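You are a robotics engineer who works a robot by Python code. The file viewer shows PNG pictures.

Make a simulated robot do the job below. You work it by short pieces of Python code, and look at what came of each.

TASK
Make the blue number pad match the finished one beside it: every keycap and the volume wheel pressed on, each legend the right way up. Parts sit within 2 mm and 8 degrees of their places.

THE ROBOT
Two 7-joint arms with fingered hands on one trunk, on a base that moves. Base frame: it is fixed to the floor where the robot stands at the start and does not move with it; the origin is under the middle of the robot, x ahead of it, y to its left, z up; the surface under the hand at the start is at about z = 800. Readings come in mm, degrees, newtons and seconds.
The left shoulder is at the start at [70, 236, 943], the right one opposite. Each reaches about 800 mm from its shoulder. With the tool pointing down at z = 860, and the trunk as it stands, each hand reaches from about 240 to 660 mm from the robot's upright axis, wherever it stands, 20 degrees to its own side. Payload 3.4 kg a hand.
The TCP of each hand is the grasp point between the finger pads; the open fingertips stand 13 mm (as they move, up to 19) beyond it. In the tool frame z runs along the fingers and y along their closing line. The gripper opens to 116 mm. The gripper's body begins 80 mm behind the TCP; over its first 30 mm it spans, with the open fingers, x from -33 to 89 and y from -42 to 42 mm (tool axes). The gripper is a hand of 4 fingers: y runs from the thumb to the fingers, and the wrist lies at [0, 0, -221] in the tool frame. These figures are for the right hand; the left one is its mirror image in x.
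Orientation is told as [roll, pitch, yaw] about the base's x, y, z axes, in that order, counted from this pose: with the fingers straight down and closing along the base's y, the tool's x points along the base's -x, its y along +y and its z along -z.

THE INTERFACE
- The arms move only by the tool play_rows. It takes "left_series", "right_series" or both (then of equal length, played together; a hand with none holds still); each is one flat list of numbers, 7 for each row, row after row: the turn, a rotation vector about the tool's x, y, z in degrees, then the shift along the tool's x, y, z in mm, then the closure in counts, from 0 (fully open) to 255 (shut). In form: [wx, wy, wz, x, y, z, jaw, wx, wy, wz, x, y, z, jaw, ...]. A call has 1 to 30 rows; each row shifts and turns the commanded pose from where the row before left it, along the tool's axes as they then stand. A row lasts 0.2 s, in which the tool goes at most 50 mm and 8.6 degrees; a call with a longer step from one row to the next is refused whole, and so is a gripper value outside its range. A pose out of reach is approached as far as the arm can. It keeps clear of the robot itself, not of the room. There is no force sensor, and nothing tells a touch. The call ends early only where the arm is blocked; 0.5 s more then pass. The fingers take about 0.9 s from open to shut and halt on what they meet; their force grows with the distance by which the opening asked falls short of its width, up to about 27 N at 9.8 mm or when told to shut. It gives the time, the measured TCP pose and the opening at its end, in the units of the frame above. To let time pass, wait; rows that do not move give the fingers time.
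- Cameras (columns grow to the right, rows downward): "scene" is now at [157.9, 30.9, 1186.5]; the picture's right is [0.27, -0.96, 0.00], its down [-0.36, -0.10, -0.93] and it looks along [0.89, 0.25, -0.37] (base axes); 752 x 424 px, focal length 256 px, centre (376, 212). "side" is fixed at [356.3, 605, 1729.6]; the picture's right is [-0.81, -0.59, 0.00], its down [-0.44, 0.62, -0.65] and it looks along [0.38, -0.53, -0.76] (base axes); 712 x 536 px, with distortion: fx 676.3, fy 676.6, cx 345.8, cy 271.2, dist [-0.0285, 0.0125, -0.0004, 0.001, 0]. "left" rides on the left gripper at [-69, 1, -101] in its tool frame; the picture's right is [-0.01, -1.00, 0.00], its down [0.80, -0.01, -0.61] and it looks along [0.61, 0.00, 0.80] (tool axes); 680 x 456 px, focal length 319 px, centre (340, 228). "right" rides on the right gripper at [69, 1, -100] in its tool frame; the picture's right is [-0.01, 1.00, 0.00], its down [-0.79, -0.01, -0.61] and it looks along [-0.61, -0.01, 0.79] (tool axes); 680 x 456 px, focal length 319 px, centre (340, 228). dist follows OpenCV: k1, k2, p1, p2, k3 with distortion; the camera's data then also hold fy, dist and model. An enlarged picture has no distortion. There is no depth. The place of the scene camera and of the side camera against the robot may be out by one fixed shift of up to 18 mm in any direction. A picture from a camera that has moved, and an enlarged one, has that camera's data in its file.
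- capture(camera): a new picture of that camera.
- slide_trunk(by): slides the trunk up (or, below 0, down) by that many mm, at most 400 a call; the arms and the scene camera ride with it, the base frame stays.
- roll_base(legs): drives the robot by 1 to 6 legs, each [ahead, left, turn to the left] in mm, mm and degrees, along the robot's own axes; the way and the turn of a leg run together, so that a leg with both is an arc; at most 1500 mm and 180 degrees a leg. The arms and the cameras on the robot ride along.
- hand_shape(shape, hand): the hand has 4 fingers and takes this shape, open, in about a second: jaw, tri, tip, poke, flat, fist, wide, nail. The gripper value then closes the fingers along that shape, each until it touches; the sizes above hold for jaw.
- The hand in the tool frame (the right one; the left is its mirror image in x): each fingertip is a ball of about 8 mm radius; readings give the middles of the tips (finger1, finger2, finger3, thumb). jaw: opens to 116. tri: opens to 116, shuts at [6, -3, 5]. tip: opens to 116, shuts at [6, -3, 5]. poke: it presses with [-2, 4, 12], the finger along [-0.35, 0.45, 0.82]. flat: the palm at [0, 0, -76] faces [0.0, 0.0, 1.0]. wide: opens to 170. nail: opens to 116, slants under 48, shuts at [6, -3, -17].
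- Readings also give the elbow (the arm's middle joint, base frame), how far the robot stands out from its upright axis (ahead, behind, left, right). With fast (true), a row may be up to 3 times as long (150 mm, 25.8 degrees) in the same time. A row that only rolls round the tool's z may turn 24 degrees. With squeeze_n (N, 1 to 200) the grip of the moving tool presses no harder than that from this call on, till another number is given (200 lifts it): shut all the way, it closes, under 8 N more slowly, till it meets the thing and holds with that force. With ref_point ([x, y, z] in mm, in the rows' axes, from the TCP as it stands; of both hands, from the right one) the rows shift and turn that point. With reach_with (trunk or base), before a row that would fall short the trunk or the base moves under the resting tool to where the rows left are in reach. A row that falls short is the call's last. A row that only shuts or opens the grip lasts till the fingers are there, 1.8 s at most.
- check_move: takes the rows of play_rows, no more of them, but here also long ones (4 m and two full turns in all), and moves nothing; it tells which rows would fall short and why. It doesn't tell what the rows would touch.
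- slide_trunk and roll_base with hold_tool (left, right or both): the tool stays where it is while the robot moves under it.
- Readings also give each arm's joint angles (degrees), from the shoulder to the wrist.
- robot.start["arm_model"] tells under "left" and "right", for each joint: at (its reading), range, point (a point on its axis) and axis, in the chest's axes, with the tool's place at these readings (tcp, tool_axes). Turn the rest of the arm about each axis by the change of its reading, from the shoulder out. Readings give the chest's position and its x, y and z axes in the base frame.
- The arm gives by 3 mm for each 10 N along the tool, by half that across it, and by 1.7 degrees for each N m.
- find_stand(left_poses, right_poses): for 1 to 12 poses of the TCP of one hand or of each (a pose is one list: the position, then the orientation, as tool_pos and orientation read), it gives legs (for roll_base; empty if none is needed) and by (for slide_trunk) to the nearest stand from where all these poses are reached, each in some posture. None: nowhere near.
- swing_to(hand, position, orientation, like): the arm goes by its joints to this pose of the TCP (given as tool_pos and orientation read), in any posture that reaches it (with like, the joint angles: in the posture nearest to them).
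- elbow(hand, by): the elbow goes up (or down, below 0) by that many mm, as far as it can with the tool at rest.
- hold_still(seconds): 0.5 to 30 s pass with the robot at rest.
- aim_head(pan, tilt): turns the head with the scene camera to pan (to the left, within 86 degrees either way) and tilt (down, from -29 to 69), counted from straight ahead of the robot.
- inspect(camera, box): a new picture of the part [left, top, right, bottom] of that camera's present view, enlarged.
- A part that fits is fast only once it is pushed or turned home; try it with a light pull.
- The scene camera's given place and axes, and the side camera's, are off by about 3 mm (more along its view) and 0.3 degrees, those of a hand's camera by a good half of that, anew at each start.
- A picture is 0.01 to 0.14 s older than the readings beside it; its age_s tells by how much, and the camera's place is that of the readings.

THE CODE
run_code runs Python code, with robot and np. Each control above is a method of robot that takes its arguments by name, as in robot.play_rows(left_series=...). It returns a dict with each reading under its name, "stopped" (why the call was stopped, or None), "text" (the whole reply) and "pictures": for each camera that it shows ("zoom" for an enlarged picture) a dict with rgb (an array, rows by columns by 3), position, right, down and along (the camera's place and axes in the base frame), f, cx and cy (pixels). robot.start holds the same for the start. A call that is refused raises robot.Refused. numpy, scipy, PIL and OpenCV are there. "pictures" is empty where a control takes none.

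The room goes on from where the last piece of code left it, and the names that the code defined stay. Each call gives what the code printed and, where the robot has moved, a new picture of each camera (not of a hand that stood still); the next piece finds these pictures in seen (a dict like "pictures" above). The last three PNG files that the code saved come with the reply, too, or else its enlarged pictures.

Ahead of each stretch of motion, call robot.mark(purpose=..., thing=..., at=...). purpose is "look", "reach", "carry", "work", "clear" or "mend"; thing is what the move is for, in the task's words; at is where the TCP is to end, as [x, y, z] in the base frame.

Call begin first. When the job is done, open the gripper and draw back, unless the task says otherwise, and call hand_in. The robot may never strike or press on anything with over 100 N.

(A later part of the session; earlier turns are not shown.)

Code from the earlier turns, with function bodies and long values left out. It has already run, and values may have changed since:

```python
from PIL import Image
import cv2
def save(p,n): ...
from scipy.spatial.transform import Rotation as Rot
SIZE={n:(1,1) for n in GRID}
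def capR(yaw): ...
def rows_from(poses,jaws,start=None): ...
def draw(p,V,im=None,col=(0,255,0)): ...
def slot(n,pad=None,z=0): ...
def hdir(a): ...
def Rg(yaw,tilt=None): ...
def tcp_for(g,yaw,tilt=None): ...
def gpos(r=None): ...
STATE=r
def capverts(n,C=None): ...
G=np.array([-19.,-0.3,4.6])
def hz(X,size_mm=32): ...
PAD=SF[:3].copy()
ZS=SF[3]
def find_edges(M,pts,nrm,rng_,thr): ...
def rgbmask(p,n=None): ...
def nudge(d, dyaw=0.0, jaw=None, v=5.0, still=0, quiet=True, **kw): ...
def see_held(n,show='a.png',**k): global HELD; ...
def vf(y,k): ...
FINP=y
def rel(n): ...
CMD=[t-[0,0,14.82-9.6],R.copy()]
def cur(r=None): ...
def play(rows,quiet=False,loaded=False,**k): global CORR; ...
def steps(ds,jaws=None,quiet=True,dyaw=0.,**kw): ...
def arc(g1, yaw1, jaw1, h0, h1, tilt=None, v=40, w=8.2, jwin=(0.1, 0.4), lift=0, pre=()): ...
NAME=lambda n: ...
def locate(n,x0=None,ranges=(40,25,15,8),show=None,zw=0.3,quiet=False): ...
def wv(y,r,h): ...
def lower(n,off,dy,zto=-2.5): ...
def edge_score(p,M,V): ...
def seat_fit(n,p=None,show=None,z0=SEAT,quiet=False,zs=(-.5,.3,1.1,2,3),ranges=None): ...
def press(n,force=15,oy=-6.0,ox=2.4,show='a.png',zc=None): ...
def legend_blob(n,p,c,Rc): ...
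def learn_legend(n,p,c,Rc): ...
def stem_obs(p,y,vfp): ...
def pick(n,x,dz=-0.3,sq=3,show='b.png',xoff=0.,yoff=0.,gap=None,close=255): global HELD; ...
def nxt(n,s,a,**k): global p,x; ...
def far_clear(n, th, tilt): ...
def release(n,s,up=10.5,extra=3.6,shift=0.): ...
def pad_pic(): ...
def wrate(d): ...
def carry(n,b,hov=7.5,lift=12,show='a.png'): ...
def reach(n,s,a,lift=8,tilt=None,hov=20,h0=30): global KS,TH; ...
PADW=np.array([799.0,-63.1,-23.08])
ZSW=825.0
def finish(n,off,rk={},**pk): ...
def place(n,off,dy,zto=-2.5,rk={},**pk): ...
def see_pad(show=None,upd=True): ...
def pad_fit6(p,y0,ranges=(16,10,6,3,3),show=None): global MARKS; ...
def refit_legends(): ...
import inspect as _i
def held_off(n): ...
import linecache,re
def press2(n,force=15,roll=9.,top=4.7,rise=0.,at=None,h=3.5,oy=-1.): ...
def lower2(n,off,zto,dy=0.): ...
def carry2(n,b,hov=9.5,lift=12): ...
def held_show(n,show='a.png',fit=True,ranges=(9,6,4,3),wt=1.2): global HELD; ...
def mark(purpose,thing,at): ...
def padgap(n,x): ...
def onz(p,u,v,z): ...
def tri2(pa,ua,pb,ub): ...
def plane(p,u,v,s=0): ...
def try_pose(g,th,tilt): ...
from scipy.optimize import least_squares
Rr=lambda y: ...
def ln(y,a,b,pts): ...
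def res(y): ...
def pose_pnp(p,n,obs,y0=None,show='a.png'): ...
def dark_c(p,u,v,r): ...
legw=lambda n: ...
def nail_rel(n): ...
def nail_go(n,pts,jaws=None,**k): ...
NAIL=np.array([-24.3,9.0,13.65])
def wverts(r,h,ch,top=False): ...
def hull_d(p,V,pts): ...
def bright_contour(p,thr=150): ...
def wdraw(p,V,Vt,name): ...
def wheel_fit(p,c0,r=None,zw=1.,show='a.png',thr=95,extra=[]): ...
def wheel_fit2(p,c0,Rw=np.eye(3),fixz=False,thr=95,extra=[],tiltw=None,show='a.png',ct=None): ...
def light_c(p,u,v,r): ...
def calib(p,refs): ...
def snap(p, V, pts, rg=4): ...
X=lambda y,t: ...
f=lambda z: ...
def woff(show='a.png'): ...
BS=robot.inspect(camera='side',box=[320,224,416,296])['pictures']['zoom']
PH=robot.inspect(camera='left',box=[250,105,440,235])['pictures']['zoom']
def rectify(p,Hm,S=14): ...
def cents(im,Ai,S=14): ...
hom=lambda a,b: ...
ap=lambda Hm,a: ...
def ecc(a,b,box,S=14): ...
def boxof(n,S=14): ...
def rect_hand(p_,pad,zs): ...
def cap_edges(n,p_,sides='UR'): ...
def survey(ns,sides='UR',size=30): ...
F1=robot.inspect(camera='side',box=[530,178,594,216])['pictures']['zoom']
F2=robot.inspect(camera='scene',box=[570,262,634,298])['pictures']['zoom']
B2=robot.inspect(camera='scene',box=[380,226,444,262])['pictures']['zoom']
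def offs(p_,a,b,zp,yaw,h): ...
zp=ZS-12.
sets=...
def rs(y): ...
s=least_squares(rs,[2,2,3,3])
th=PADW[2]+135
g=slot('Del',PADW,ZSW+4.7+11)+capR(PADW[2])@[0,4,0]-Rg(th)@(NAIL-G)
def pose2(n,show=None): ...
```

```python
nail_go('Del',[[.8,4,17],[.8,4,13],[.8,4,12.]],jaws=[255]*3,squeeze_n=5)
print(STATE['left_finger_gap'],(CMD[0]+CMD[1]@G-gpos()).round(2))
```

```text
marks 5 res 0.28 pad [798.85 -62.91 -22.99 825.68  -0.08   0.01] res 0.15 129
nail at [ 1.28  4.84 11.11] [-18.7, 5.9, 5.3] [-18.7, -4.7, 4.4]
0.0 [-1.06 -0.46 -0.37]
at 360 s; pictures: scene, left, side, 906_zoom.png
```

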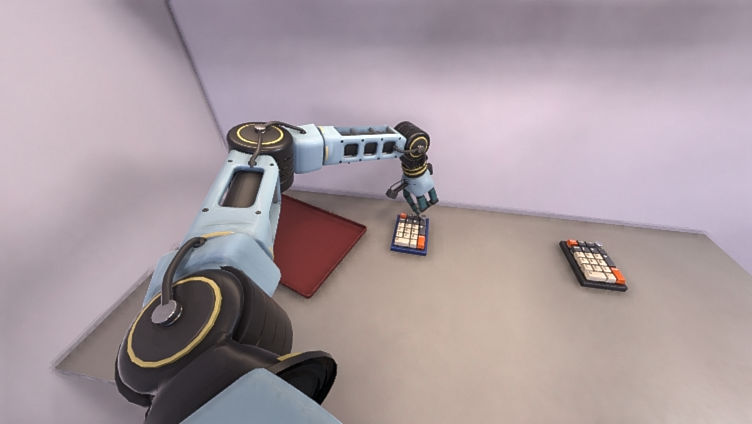

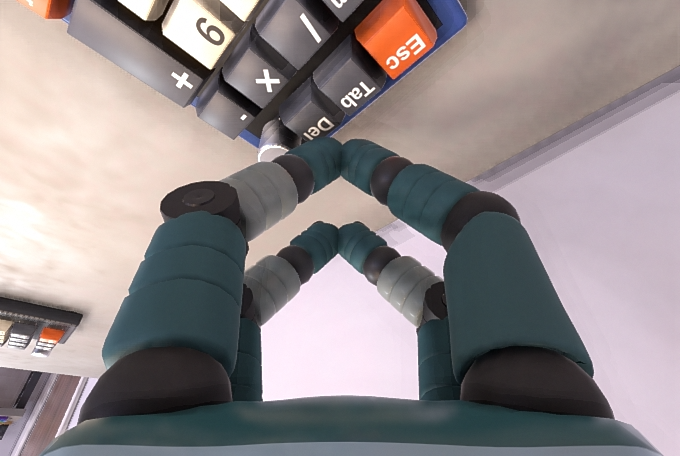

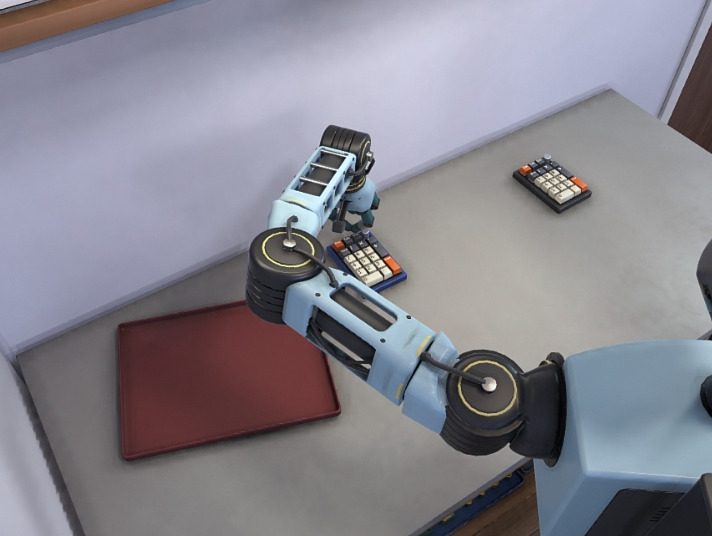

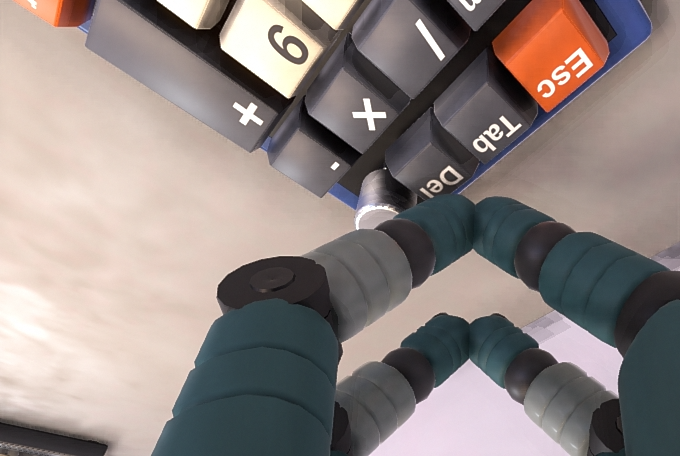

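```python
nail_go('Del',[[1.2,4.3,9.8],[0,4.3,9.8],[-1.2,4.3,9.8]])
save(hz(slot('Del',z=ZS+4.75),30),'b.png')
nail_go('Del',[[-1.2,4.3,14],[-.5,2,19.]])
for n in ('Del','Tab','x'): pose2(n,'a.png' if n=='Del' else None)
```

```text
marks 7 res 0.23 pad [799.21 -62.51 -23.   825.11  -0.15   0.02] res 0.14 155
nail at [-0.87  3.95 10.49] [-18.7, 5.9, 5.3] [-18.7, -4.7, 4.4]
   marks 8 res 0.31 pad [799.08 -64.18 -22.95 825.06  -0.07  -0.  ] res 0.16 154
nail at [-0.8   1.95 17.83] [-18.7, 5.9, 5.3] [-18.7, -4.7, 4.4]
Del U off  0.24 ang   0.3 (0.01) | R off -0.22 ang   0.2 (0.00) |
Tab U off  0.23 ang   0.0 (0.01) | R off  0.15 ang  -0.2 (0.01) |
x U off  0.16 ang   0.4 (0.01) | R off  0.07 ang   0.2 (0.00) |
at 362 s; pictures: scene, left, side, b.png, a.png
```

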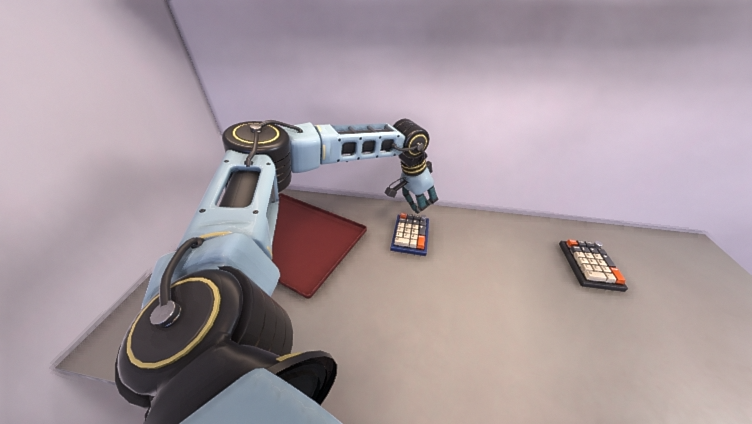

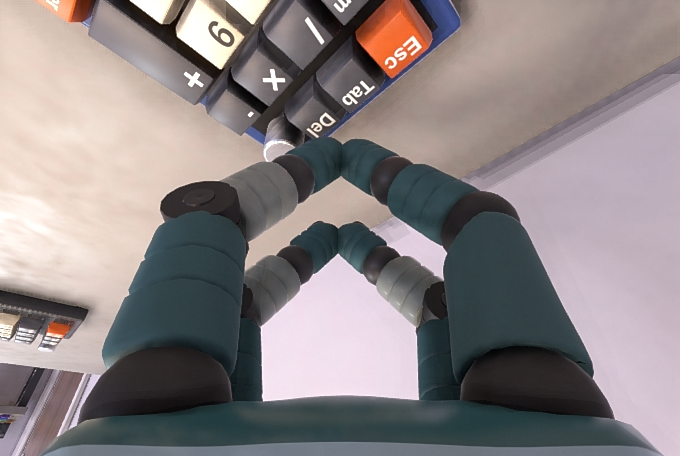

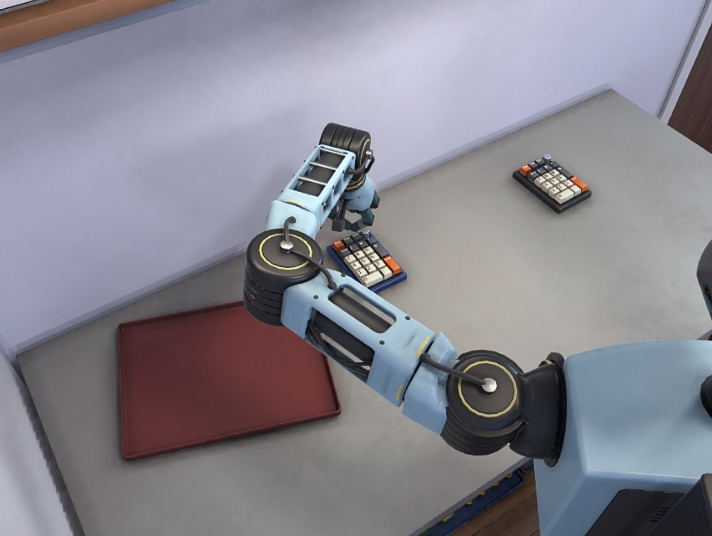

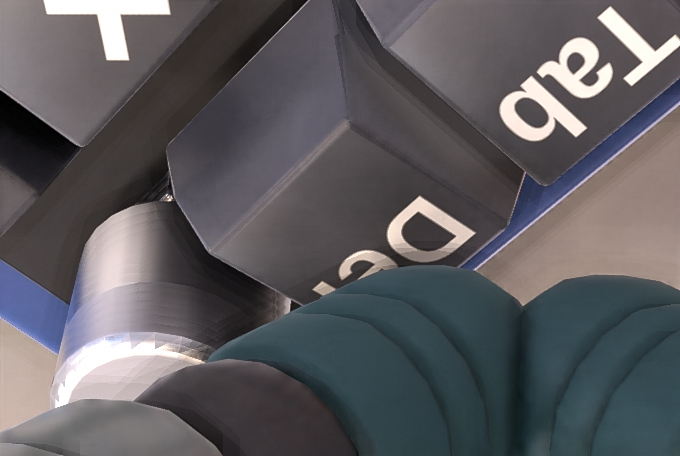

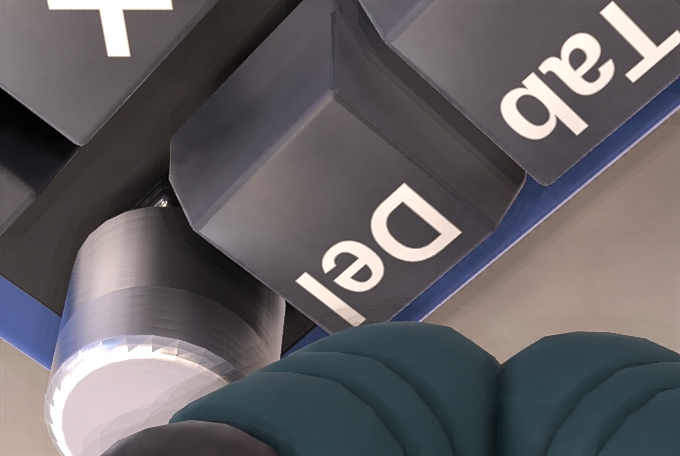

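```python
nail_go('Del',[[0,0,13.],[0,0,12.]])
q=nail_rel('Del')
nail_go('Del',[[0,0,11.2],[0,0,9.],[0,0,7.],[0,0,5.6]])
save(hz(slot('Del',z=ZS+4.75),30),'a.png')
steps([capR(PAD[2])@np.array(d,float) for d in([0,0,4],[0,0,3.],[.6,4.3,0],[0,0,-1.6],[0,0,-1.3],[-1.2,0,0])],loaded=True);see_pad(upd=False);print(nail_rel('Del').round(2))
save(hz(slot('Del',z=ZS+4.75),30),'b.png')
```

```text
marks 7 res 0.24 pad [800.2  -63.89 -22.99 824.34  -0.13   0.01] res 0.12 163
nail at [-0.35  0.51 12.55] [-18.7, 5.9, 5.3] [-18.7, -4.7, 4.4]
   marks 7 res 0.26 pad [799.69 -63.46 -22.96 824.53  -0.13   0.03] res 0.15 156
nail at [ 0.75 -0.67 10.47] [-18.8, 4.8, 4.0] [-17.9, -6.5, 5.3]
   marks 6 res 0.22 pad [798.51 -63.3  -22.99 824.31  -0.1    0.  ] res 0.13 136
[ 1.06  3.57 11.19]
at 365 s; pictures: scene, left, side, a.png, b.png
```

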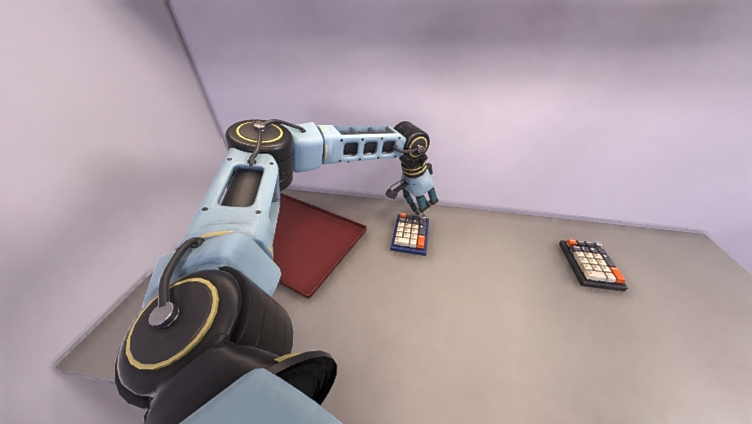

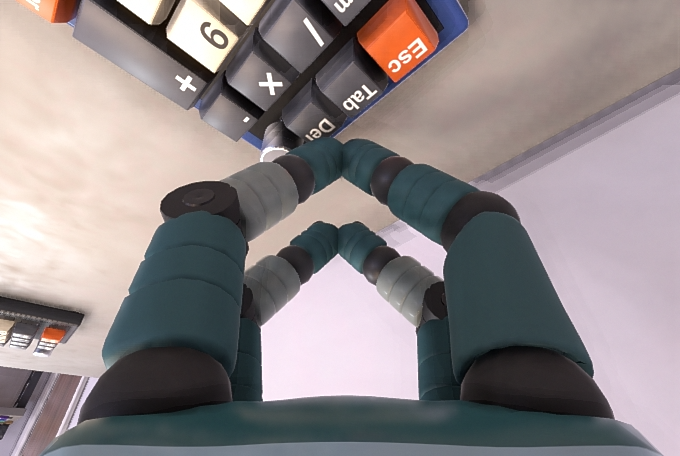

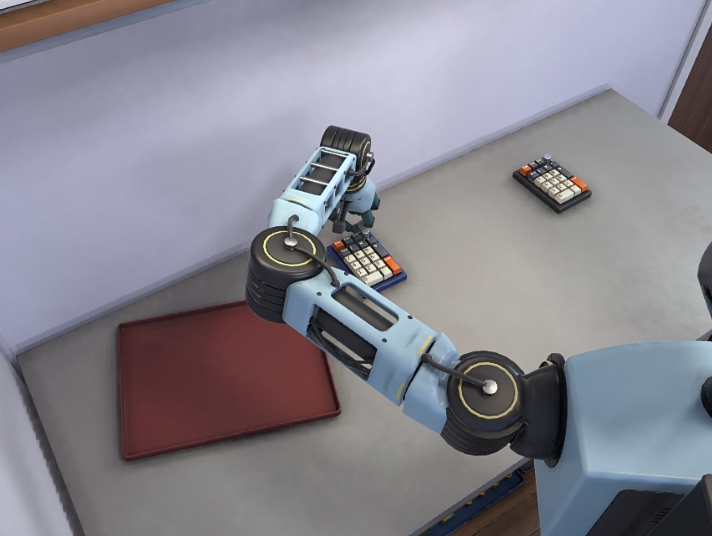

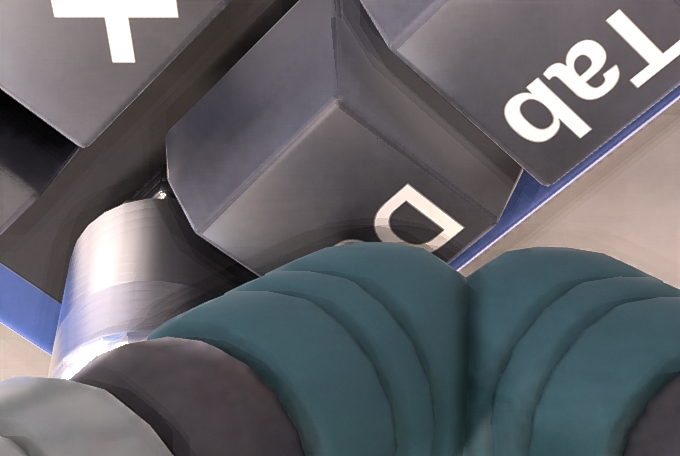

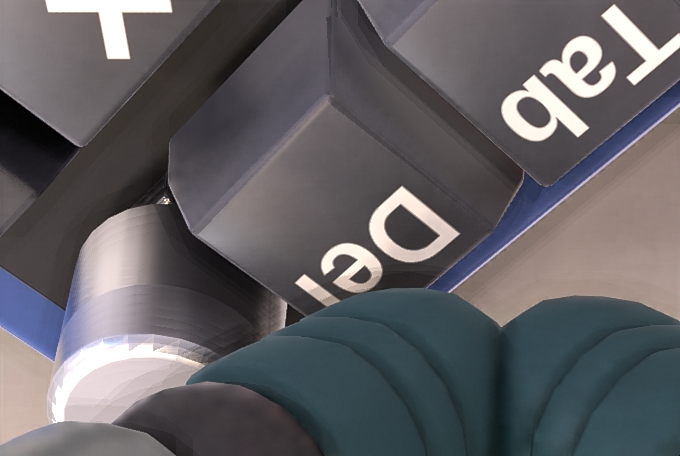

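```python
steps([[0,0,-1.1]],loaded=True);see_pad(upd=False);print(nail_rel('Del').round(2),(CMD[0]+CMD[1]@G-gpos()).round(2))
save(hz(slot('Del',z=ZS+4.75),30),'b.png')
```

```text
marks 6 res 0.25 pad [798.5  -63.43 -22.92 824.32  -0.12  -0.03] res 0.18 138
[ 1.01  3.58 11.19] [ 0.28  0.93 -1.65]
at 365 s; pictures: scene, side, b.png
```

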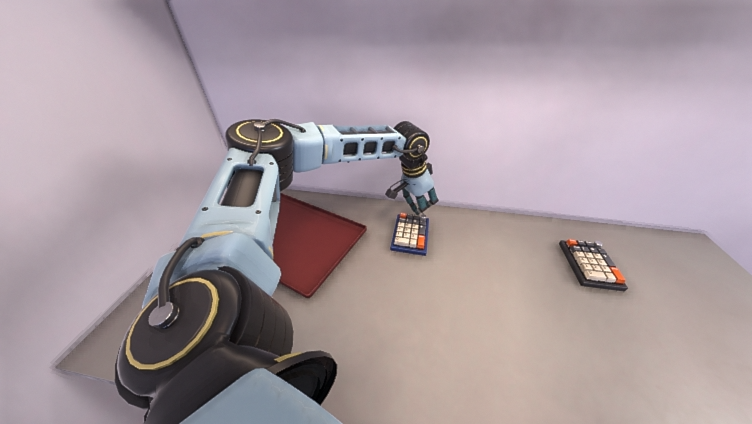

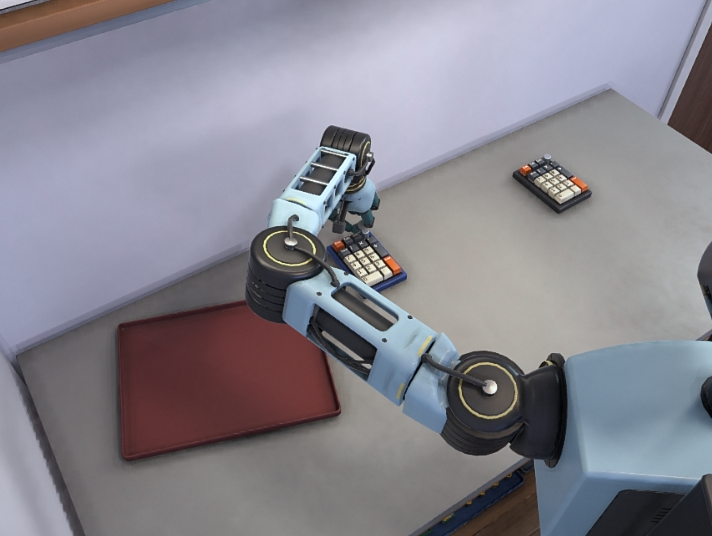

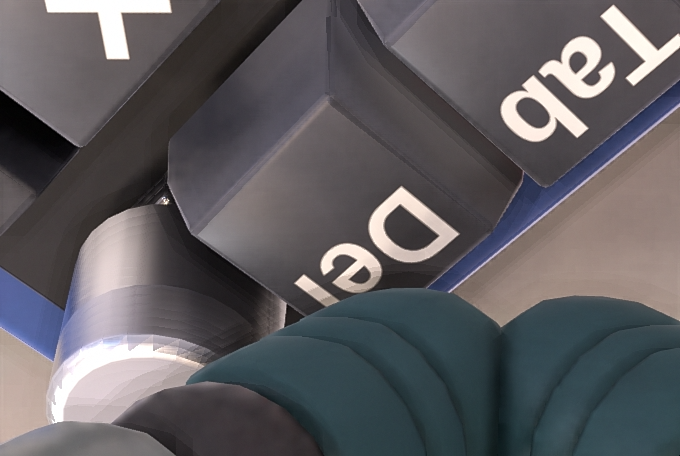

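```python
steps([capR(PAD[2])@np.array(d,float) for d in([-.8,.4,-.8],[-1.,0,0])],loaded=True);see_pad(upd=False);print(nail_rel('Del').round(2),(CMD[0]+CMD[1]@G-gpos()).round(2),STATE['left_fingertips'])
save(hz(slot('Del',z=ZS+4.75),30),'b.png')
```

```text
marks 6 res 0.26 pad [798.67 -63.12 -23.1  824.4   -0.03  -0.02] res 0.13 138
[ 0.84  3.7  11.14] [ 1.1   2.2  -2.48] [[-19.3, 6.1, 4.1], [19.3, 8.7, 4.4], [19.2, -3.2, 3.9], [-17.9, -4.6, 4.8]]
at 366 s; pictures: scene, side, b.png
```

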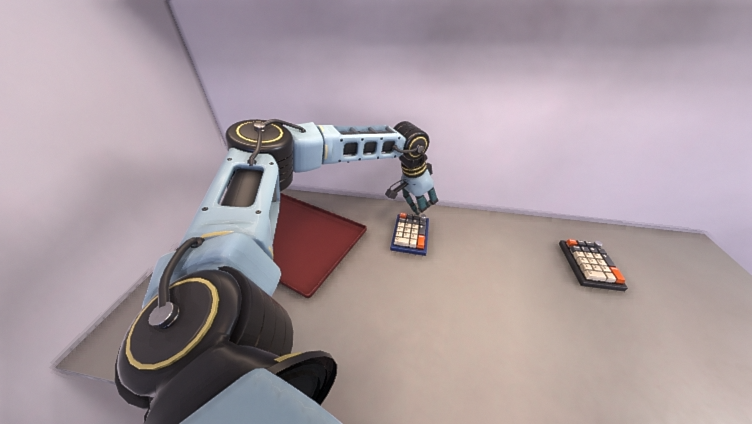

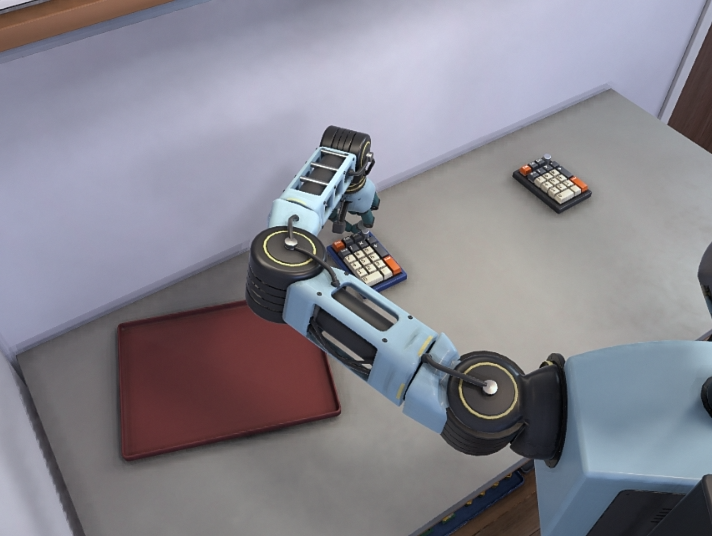

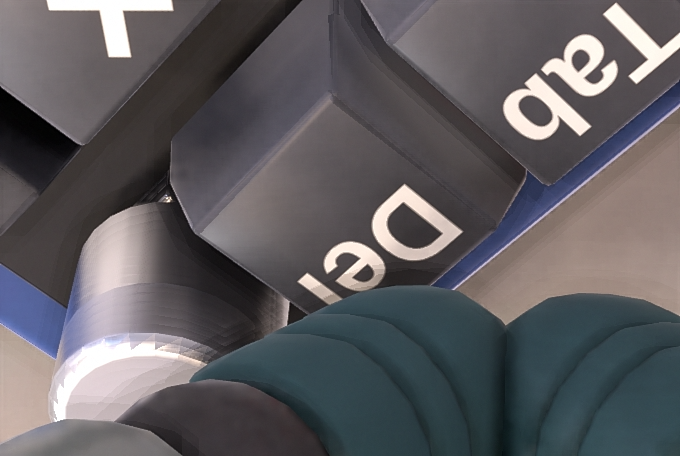

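```python
TH_=PADW[2]+135;R_P=Rot.from_rotvec(-np.radians(13.)*hdir(TH_)).as_matrix()@Rg(TH_);SHOTS={};BIAS=np.zeros(3);ez=np.array([0,0,1.])
def go_nail(pts,Rs):
    play(rows_from([(q-R_@NAIL,R_) for q,R_ in zip(pts,Rs)],[255.]*len(pts),start=tuple(CMD)),True,loaded=True)
def key(n,rise=8.):
    global BIAS
    Ra=CMD[1];n0=CMD[0]+Ra@NAIL;hov=slot(n,PADW,ZSW-5.6+13.6)+BIAS;up=np.r_[n0[:2],max(hov[2]+.5,n0[2])]
    mark('work',NAME(n),hov-3*ez-R_P@NAIL)
    rv=Rot.from_matrix(Ra.T@R_P).as_rotvec();As=(.4,.8,1.) if np.linalg.norm(rv)>.05 else (.6,1.)
    go_nail([up]+[up+(hov-up)*a+ez*1.5*(a<1) for a in As],[Ra]+[Ra@Rot.from_rotvec(rv*a).as_matrix() for a in As])
    see_pad(upd=False);q=nail_rel(n);Rp=capR(PAD[2]);e=Rp@(np.array([0,0,13.6])-q);BIAS+=.4*e
    n1=CMD[0]+CMD[1]@NAIL+e*[1,1,0];dz=5.5-q[2]
    go_nail([n1+ez*dz*a for a in (.15,.5,.82,1.)],[R_P]*4)
    see_pad(upd=False);q2=nail_rel(n);p_=hz(slot(n,z=ZS+3),38 if SIZE.get(n,(1,1))==(1,1) else 50)
    SHOTS[n]=draw(p_,capverts(n)@capR(PAD[2]).T+slot(n,z=ZS-5.45))
    print('\n%-5s hover'%n,q.round(1),'pressed',q2.round(1),'force about',round((q2[2]-5.5)/.3),'tip',STATE['left_fingertips'][0],STATE['left_fingertips'][3],'stopped',STATE['stopped'])
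    return q2
def mosaic(ns,name,cols=3):
    ims=[cv2.resize(np.asarray(SHOTS[n])[20:420,90:590].astype(np.uint8),(440,352),interpolation=cv2.INTER_AREA) for n in ns]
    while len(ims)%cols: ims.append(np.zeros_like(ims[0]))
    Image.fromarray(np.vstack([np.hstack(ims[i:i+cols]) for i in range(0,len(ims),cols)])).save(name)
for n in ('Tab','Esc','Num'):
    q=key(n)
    if np.linalg.norm(q[:2])>2.5 or abs(q[2]-10.4)>1: break
mosaic(list(SHOTS),'a.png')
```

```text
marks 9 res 0.39 pad [800.04 -63.26 -23.16 824.7   -0.37   0.12] res 0.34 206
   marks 9 res 0.43 pad [799.46 -61.97 -23.17 825.42  -0.33   0.08] res 0.32 209

Tab   hover [-0.7 -0.5 13.5] pressed [ 1.  -0.5  9.8] force about 14 tip [-19.0, 4.7, 4.6] [-18.1, -6.2, 4.9] stopped None
   marks 9 res 0.27 pad [799.57 -62.09 -23.1  824.95   0.08   0.09] res 0.08 218
   marks 9 res 0.3 pad [799.47 -63.32 -23.19 824.72   0.09   0.12] res 0.09 219

Esc   hover [ 0.1  0.2 13.5] pressed [-0.2 -0.5  9.9] force about 15 tip [-18.8, 5.0, 4.0] [-17.7, -6.0, 4.7] stopped None
   marks 8 res 0.33 pad [799.43 -62.44 -23.13 824.65   0.09   0.08] res 0.11 215
   marks 9 res 0.38 pad [799.75 -62.57 -23.26 824.74   0.05   0.14] res 0.09 227

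Num   hover [-0.8  0.2 13.9] pressed [ 0.7 -1.   9.8] force about 14 tip [-19.2, 5.2, 3.6] [-17.7, -6.0, 4.7] stopped None
at 373 s; pictures: scene, left, side, a.png
```

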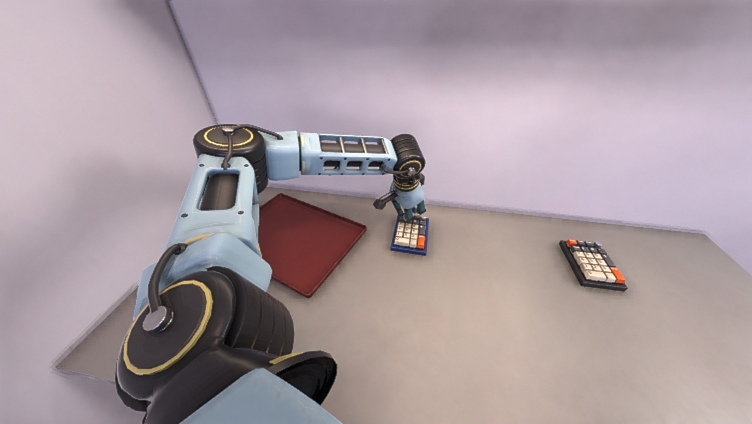

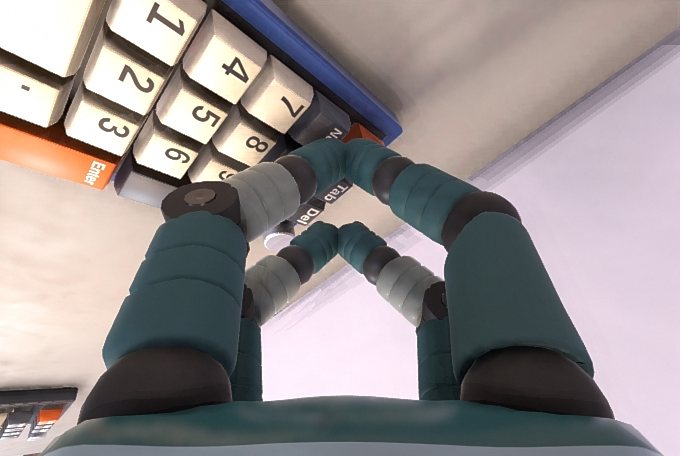

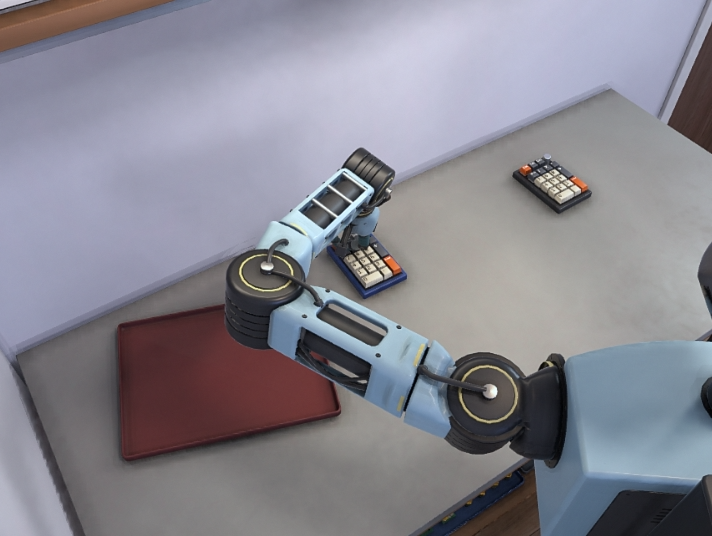

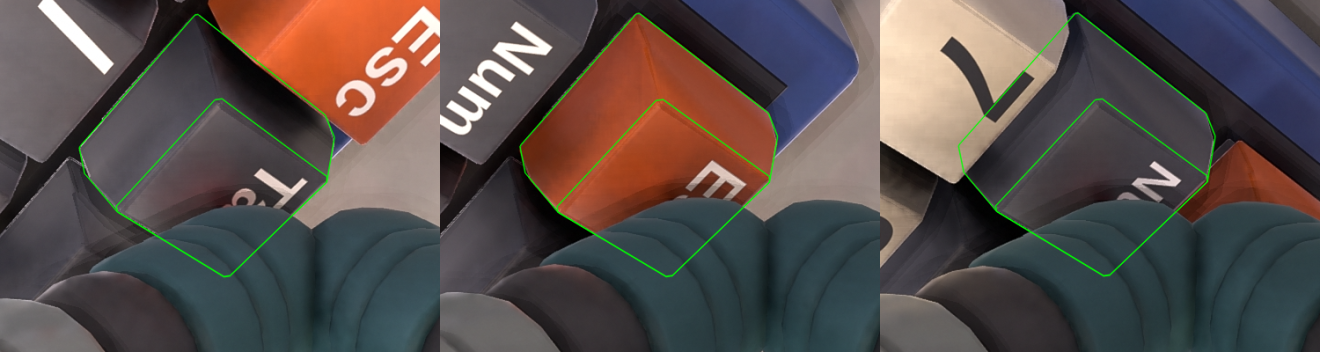

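```python
src=_i.getsource(key).replace('5.5','4.7');exec(src)
batch=('/','x','-','+','9','8','7')
for n in batch:
    q=key(n)
    if np.linalg.norm(q[:2])>2.5 or abs(q[2]-10.)>1: print('stop');break
mosaic([n for n in batch if n in SHOTS],'a.png')
```

```text
marks 10 res 0.72 pad [799.99 -62.33 -23.15 824.87  -1.5    0.  ] res 0.52 245
   marks 9 res 0.54 pad [798.8  -63.59 -23.26 824.85  -0.98   0.11] res 0.28 182

/     hover [-0.8  0.2 13.5] pressed [ 1.1 -0.7  9.4] force about 16 tip [-19.1, 5.3, 4.5] [-17.7, -6.0, 4.7] stopped None
   marks 9 res 0.33 pad [799.58 -63.   -23.09 825.    -0.09   0.18] res 0.21 160
   marks 9 res 0.33 pad [798.69 -63.42 -22.98 824.47  -0.11   0.2 ] res 0.22 156

x     hover [-0.4 -0.  13.2] pressed [ 0.6 -0.7  9.7] force about 17 tip [-18.6, 5.0, 4.6] [-17.7, -6.0, 4.7] stopped None
   marks 7 res 0.24 pad [798.78 -62.87 -22.99 825.22  -0.09  -0.05] res 0.14 120
   marks 7 res 0.25 pad [799.17 -63.03 -23.04 825.62  -0.12  -0.07] res 0.14 121

-     hover [ 0.2  0.1 13.7] pressed [ 0.2 -1.2  9.8] force about 17 tip [-18.8, 4.8, 4.2] [-17.7, -6.0, 4.7] stopped None
   marks 8 res 0.26 pad [798.81 -62.17 -23.08 824.89  -0.     0.  ] res 0.17 184
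   marks 9 res 0.3 pad [799.57 -62.67 -23.13 824.75   0.02   0.07] res 0.19 197

+     hover [-0.4  0.2 13.5] pressed [ 1.2 -1.3  9.2] force about 15 tip [-19.2, 4.1, 4.3] [-17.6, -6.7, 4.3] stopped None
   marks 9 res 0.33 pad [799.04 -62.92 -23.01 823.68  -0.03   0.11] res 0.22 225
   marks 7 res 0.33 pad [800.02 -63.88 -23.13 824.87  -0.03   0.18] res 0.12 183

9     hover [ 0.5 -0.9 13.6] pressed [ 0.7 -0.1  9.6] force about 16 tip [-18.8, 4.6, 4.1] [-17.9, -6.3, 5.3] stopped None
   marks 11 res 0.44 pad [800.03 -63.58 -23.2  824.74  -0.37   0.18] res 0.47 295
   marks 11 res 0.46 pad [799.28 -62.1  -23.3  825.86  -0.33   0.15] res 0.37 377

8     hover [-0.3 -0.1 13.7] pressed [ 0.6 -0.6  9.6] force about 16 tip [-18.8, 3.1, 4.4] [-17.9, -6.3, 5.3] stopped None
   marks 7 res 0.32 pad [799.23 -63.14 -23.15 825.37  -0.04   0.04] res 0.13 336
   marks 9 res 0.34 pad [799.22 -62.7  -23.23 825.52  -0.04   0.12] res 0.14 359

7     hover [ 0.4 -0.7 14.3] pressed [ 1.2 -0.   9.2] force about 15 tip [-18.9, 4.1, 4.0] [-17.4, -7.0, 4.9] stopped None
at 389 s; pictures: scene, left, side, a.png
```

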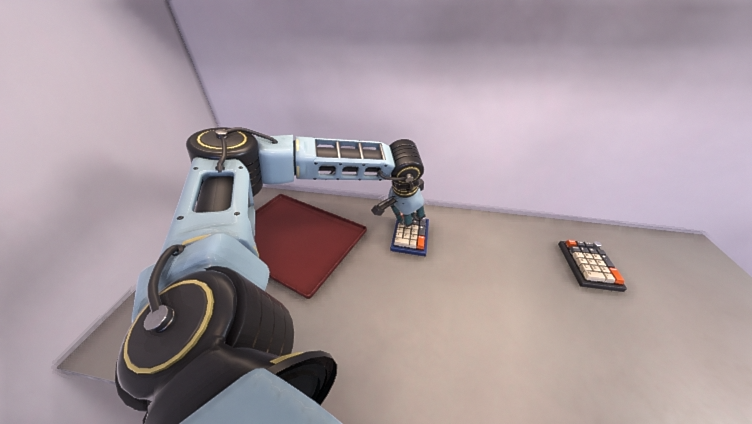

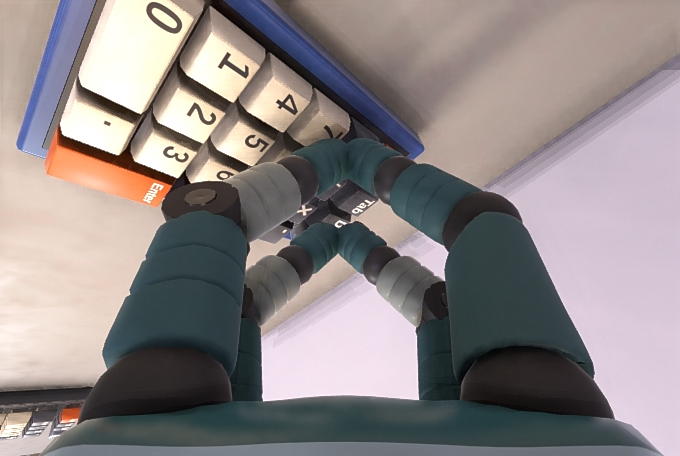

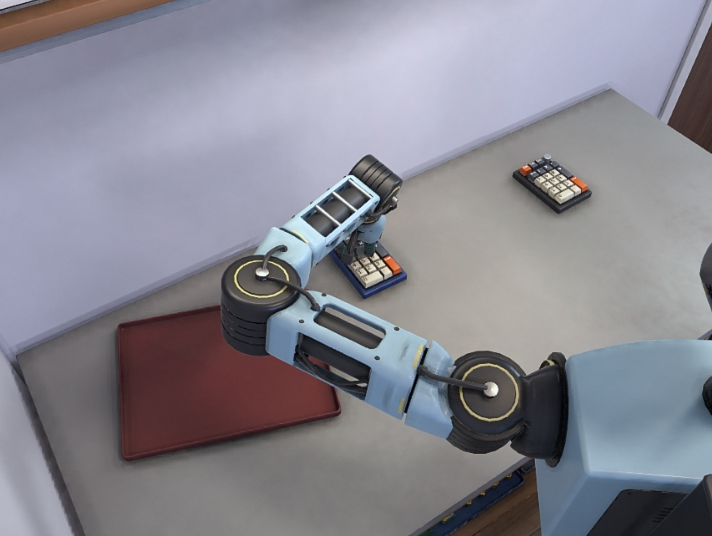

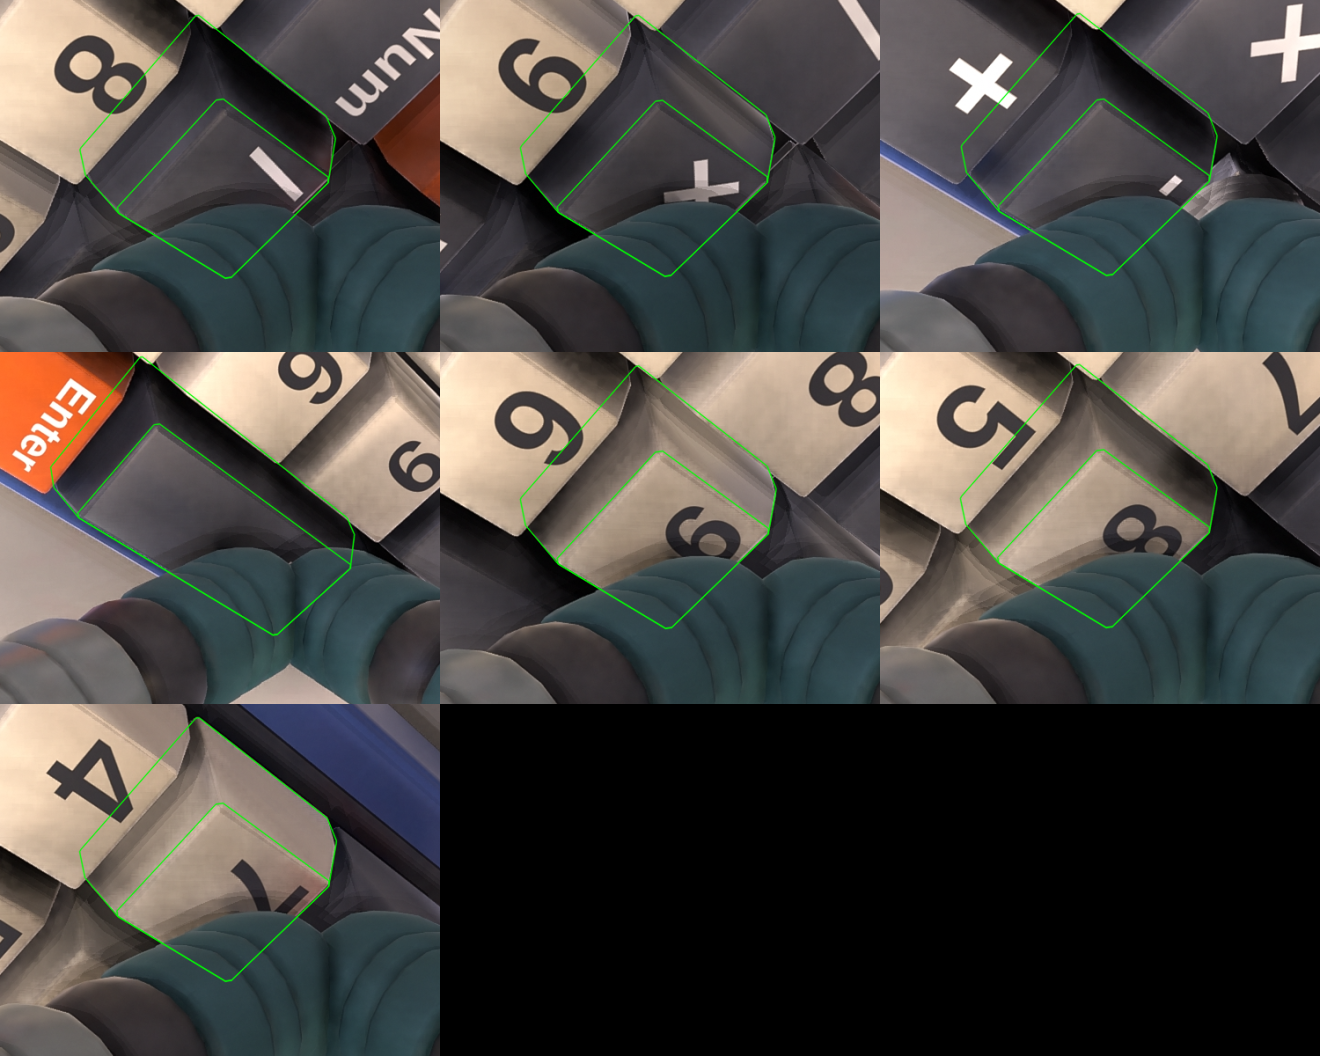

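```python
batch=('4','5','6','3','2','1','0','.','Enter')
for n in batch:
    q=key(n)
    if np.linalg.norm(q[:2])>2.5 or abs(q[2]-9.8)>1: print('stop');break
mosaic([n for n in batch if n in SHOTS],'a.png')
```

```text
marks 5 res 0.83 pad [799.46 -62.37 -23.11 824.48  -0.6    0.04] res 0.1 297
   marks 6 res 2.08 pad [797.97 -62.7  -23.04 823.66  -1.93  -0.52] res 0.49 391

4     hover [ 0.4 -0.6 14.1] pressed [ 1.2  0.1 10.2] force about 18 tip [-18.6, 4.1, 3.5] [-18.3, -6.5, 4.8] stopped None
   marks 9 res 2.3 pad [798.65 -62.19 -23.14 823.51  -2.63  -0.75] res 0.4 411
   marks 8 res 0.8 pad [799.01 -64.69 -23.12 824.31  -0.68  -0.09] res 0.18 275

5     hover [ 0.1  0.5 13.5] pressed [ 0.4 -1.4  9.7] force about 17 tip [-18.7, 3.6, 4.3] [-17.7, -7.1, 4.8] stopped None
   marks 11 res 0.35 pad [798.61 -63.18 -22.95 825.74  -0.01  -0.28] res 0.24 311
   marks 11 res 0.34 pad [798.81 -63.9  -22.94 823.89  -0.04  -0.22] res 0.24 307

6     hover [-0.4 -0.3 13.1] pressed [ 0.5 -0.2  9.4] force about 16 tip [-19.2, 4.2, 3.9] [-17.9, -6.9, 5.7] stopped None
   marks 10 res 0.37 pad [798.97 -62.51 -23.08 824.91   0.07   0.01] res 0.08 428
   marks 8 res 0.27 pad [799.36 -64.   -23.04 825.61   0.03  -0.04] res 0.08 346

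3     hover [-0.2  0.3 13.4] pressed [ 0.6 -0.4  8.6] force about 13 tip [-18.5, 4.0, 3.7] [-18.1, -6.2, 6.3] stopped None
stop
at 397 s; pictures: scene, left, side, a.png
```

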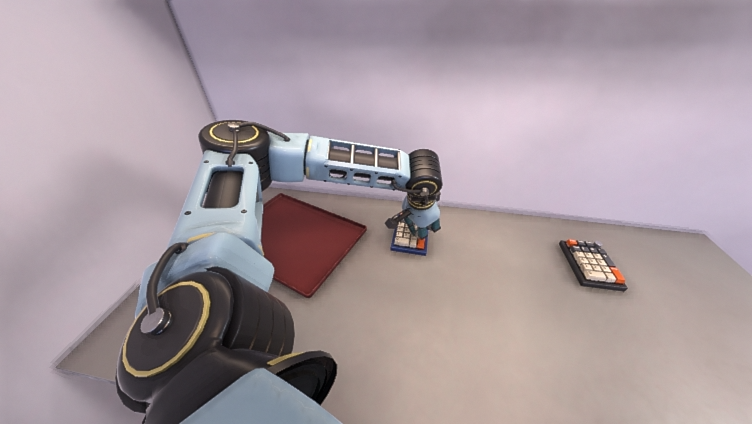

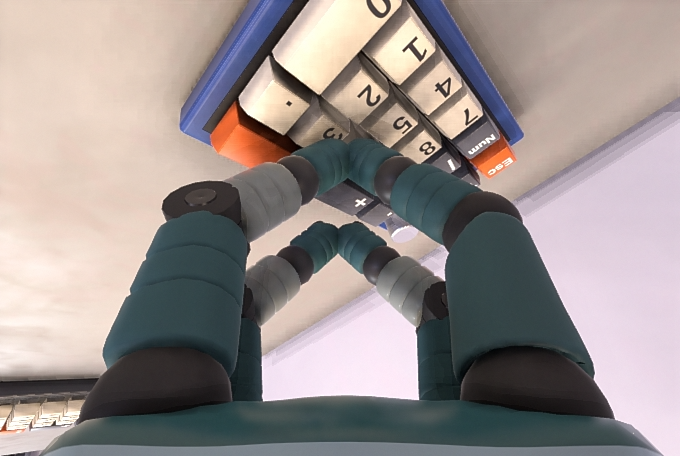

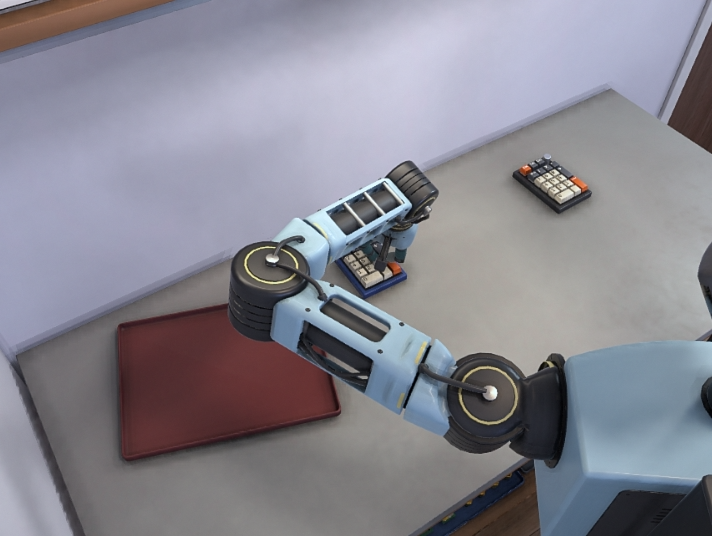

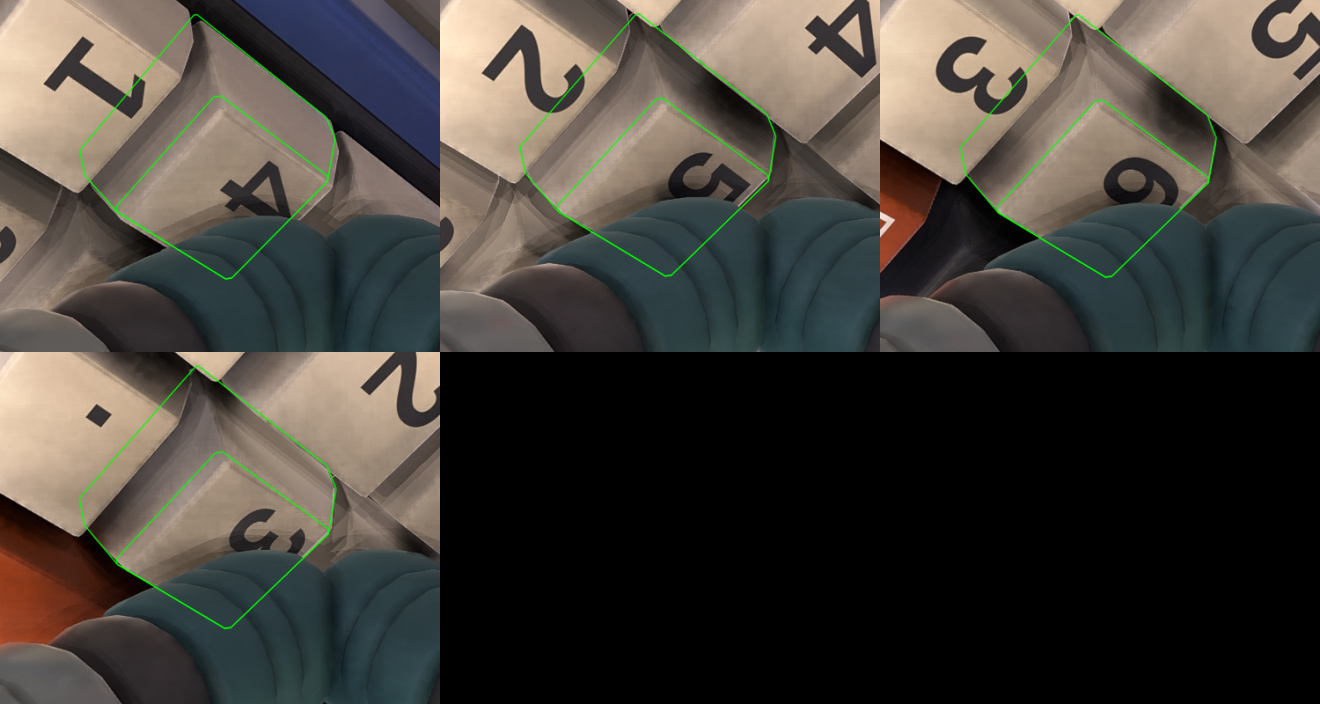

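```python
see_pad(upd=False);p_=hz(slot('3',z=ZS+3),44);im=draw(p_,capverts('3')@capR(PAD[2]).T+slot('3',z=ZS-5.45))
for m in ('.','2'):
    p2=dict(p_);p2['rgb']=im;im=draw(p2,capverts(m)@capR(PAD[2]).T+slot(m,z=ZS-5.45))
Image.fromarray(im).save('a.png');save(p_,'b.png');print(nail_rel('3').round(2))
Image.fromarray(np.asarray(SHOTS['6']).astype(np.uint8)).save('c.png')
```

```text
marks 7 res 0.3 pad [799.36 -64.01 -23.04 825.61   0.03  -0.04] res 0.07 336
[ 0.61 -0.36  8.6 ]
at 397 s; pictures: a.png, b.png, c.png
```

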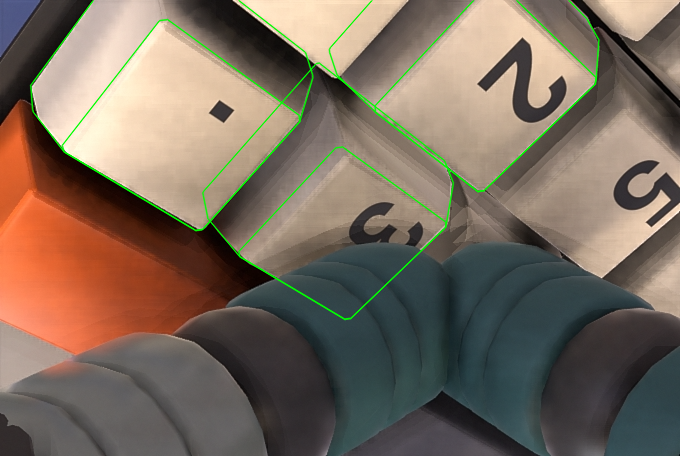

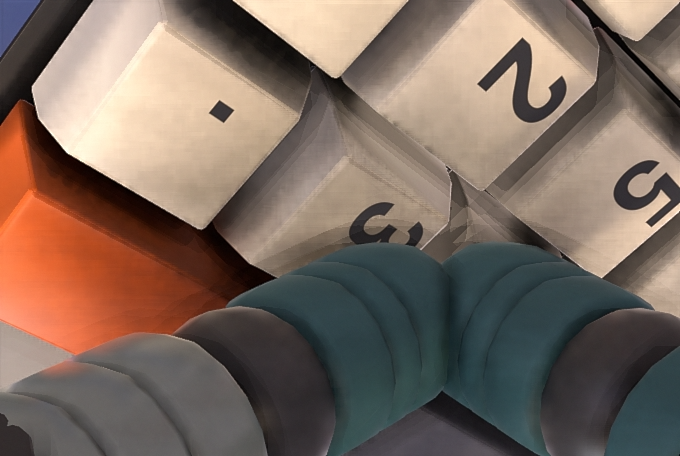

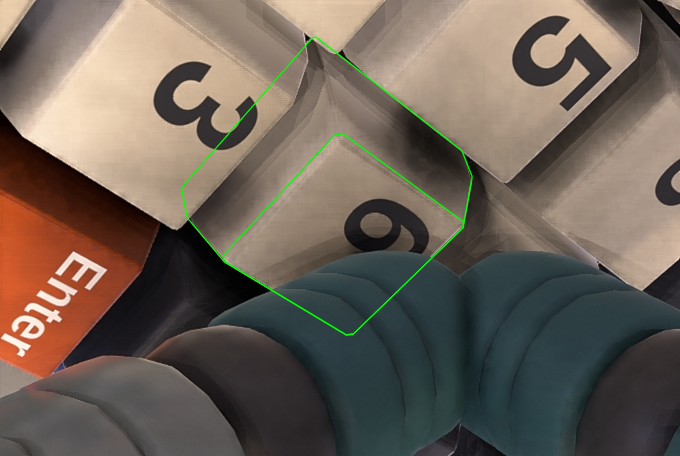

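```python
def shot(n,name=None,size=38):
    p_=hz(slot(n,z=ZS+3),size if SIZE.get(n,(1,1))==(1,1) else 50);im=draw(p_,capverts(n)@capR(PAD[2]).T+slot(n,z=ZS-5.45))
    if name: Image.fromarray(im).save(name)
    return im
def rock(n,rise=8.,o=(3.,3.),zc=8.7):
    global BIAS
    Ra=CMD[1];n0=CMD[0]+Ra@NAIL;Rp=capR(PAD[2]);w=np.array([o[0],o[1],13.2]);hov=slot(n,PADW,ZSW-5.6)+Rp@w+BIAS;up=np.r_[n0[:2],max(hov[2]+.5,n0[2])]
    mark('work',NAME(n),hov-3*ez-Ra@NAIL)
    far=np.linalg.norm(hov-up)>10
    go_nail([up]+([up+(hov-up)*.6+ez*1.5] if far else [])+[hov],[Ra]*3)
    see_pad(upd=False);q=nail_rel(n);e=Rp@(w-q);before=shot(n)
    n1=CMD[0]+CMD[1]@NAIL+e*[1,1,0];dz=zc-q[2];dr=Rp@np.r_[np.array(o)/np.linalg.norm(o),0]
    go_nail([n1+ez*dz*.5,n1+ez*dz+dr*.6],[Ra]*2)
    see_pad(upd=False);q2=nail_rel(n);SHOTS[n+'0']=before;SHOTS[n]=shot(n)
    print('\n%-5s hover'%n,q.round(1),'touch',q2.round(1));return q2
rock('3');mosaic(['30','3'],'a.png',2)
```

```text
marks 5 res 2.4 pad [801.78 -63.05 -22.85 824.28  -0.64   0.43] res 0.17 289
   marks 7 res 0.15 pad [798.95 -62.84 -22.98 824.03   0.01   0.01] res 0.07 309

3     hover [ 4.1 -0.4 13.4] touch [2.7 6.7 9.1]
at 399 s; pictures: scene, left, side, a.png
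```

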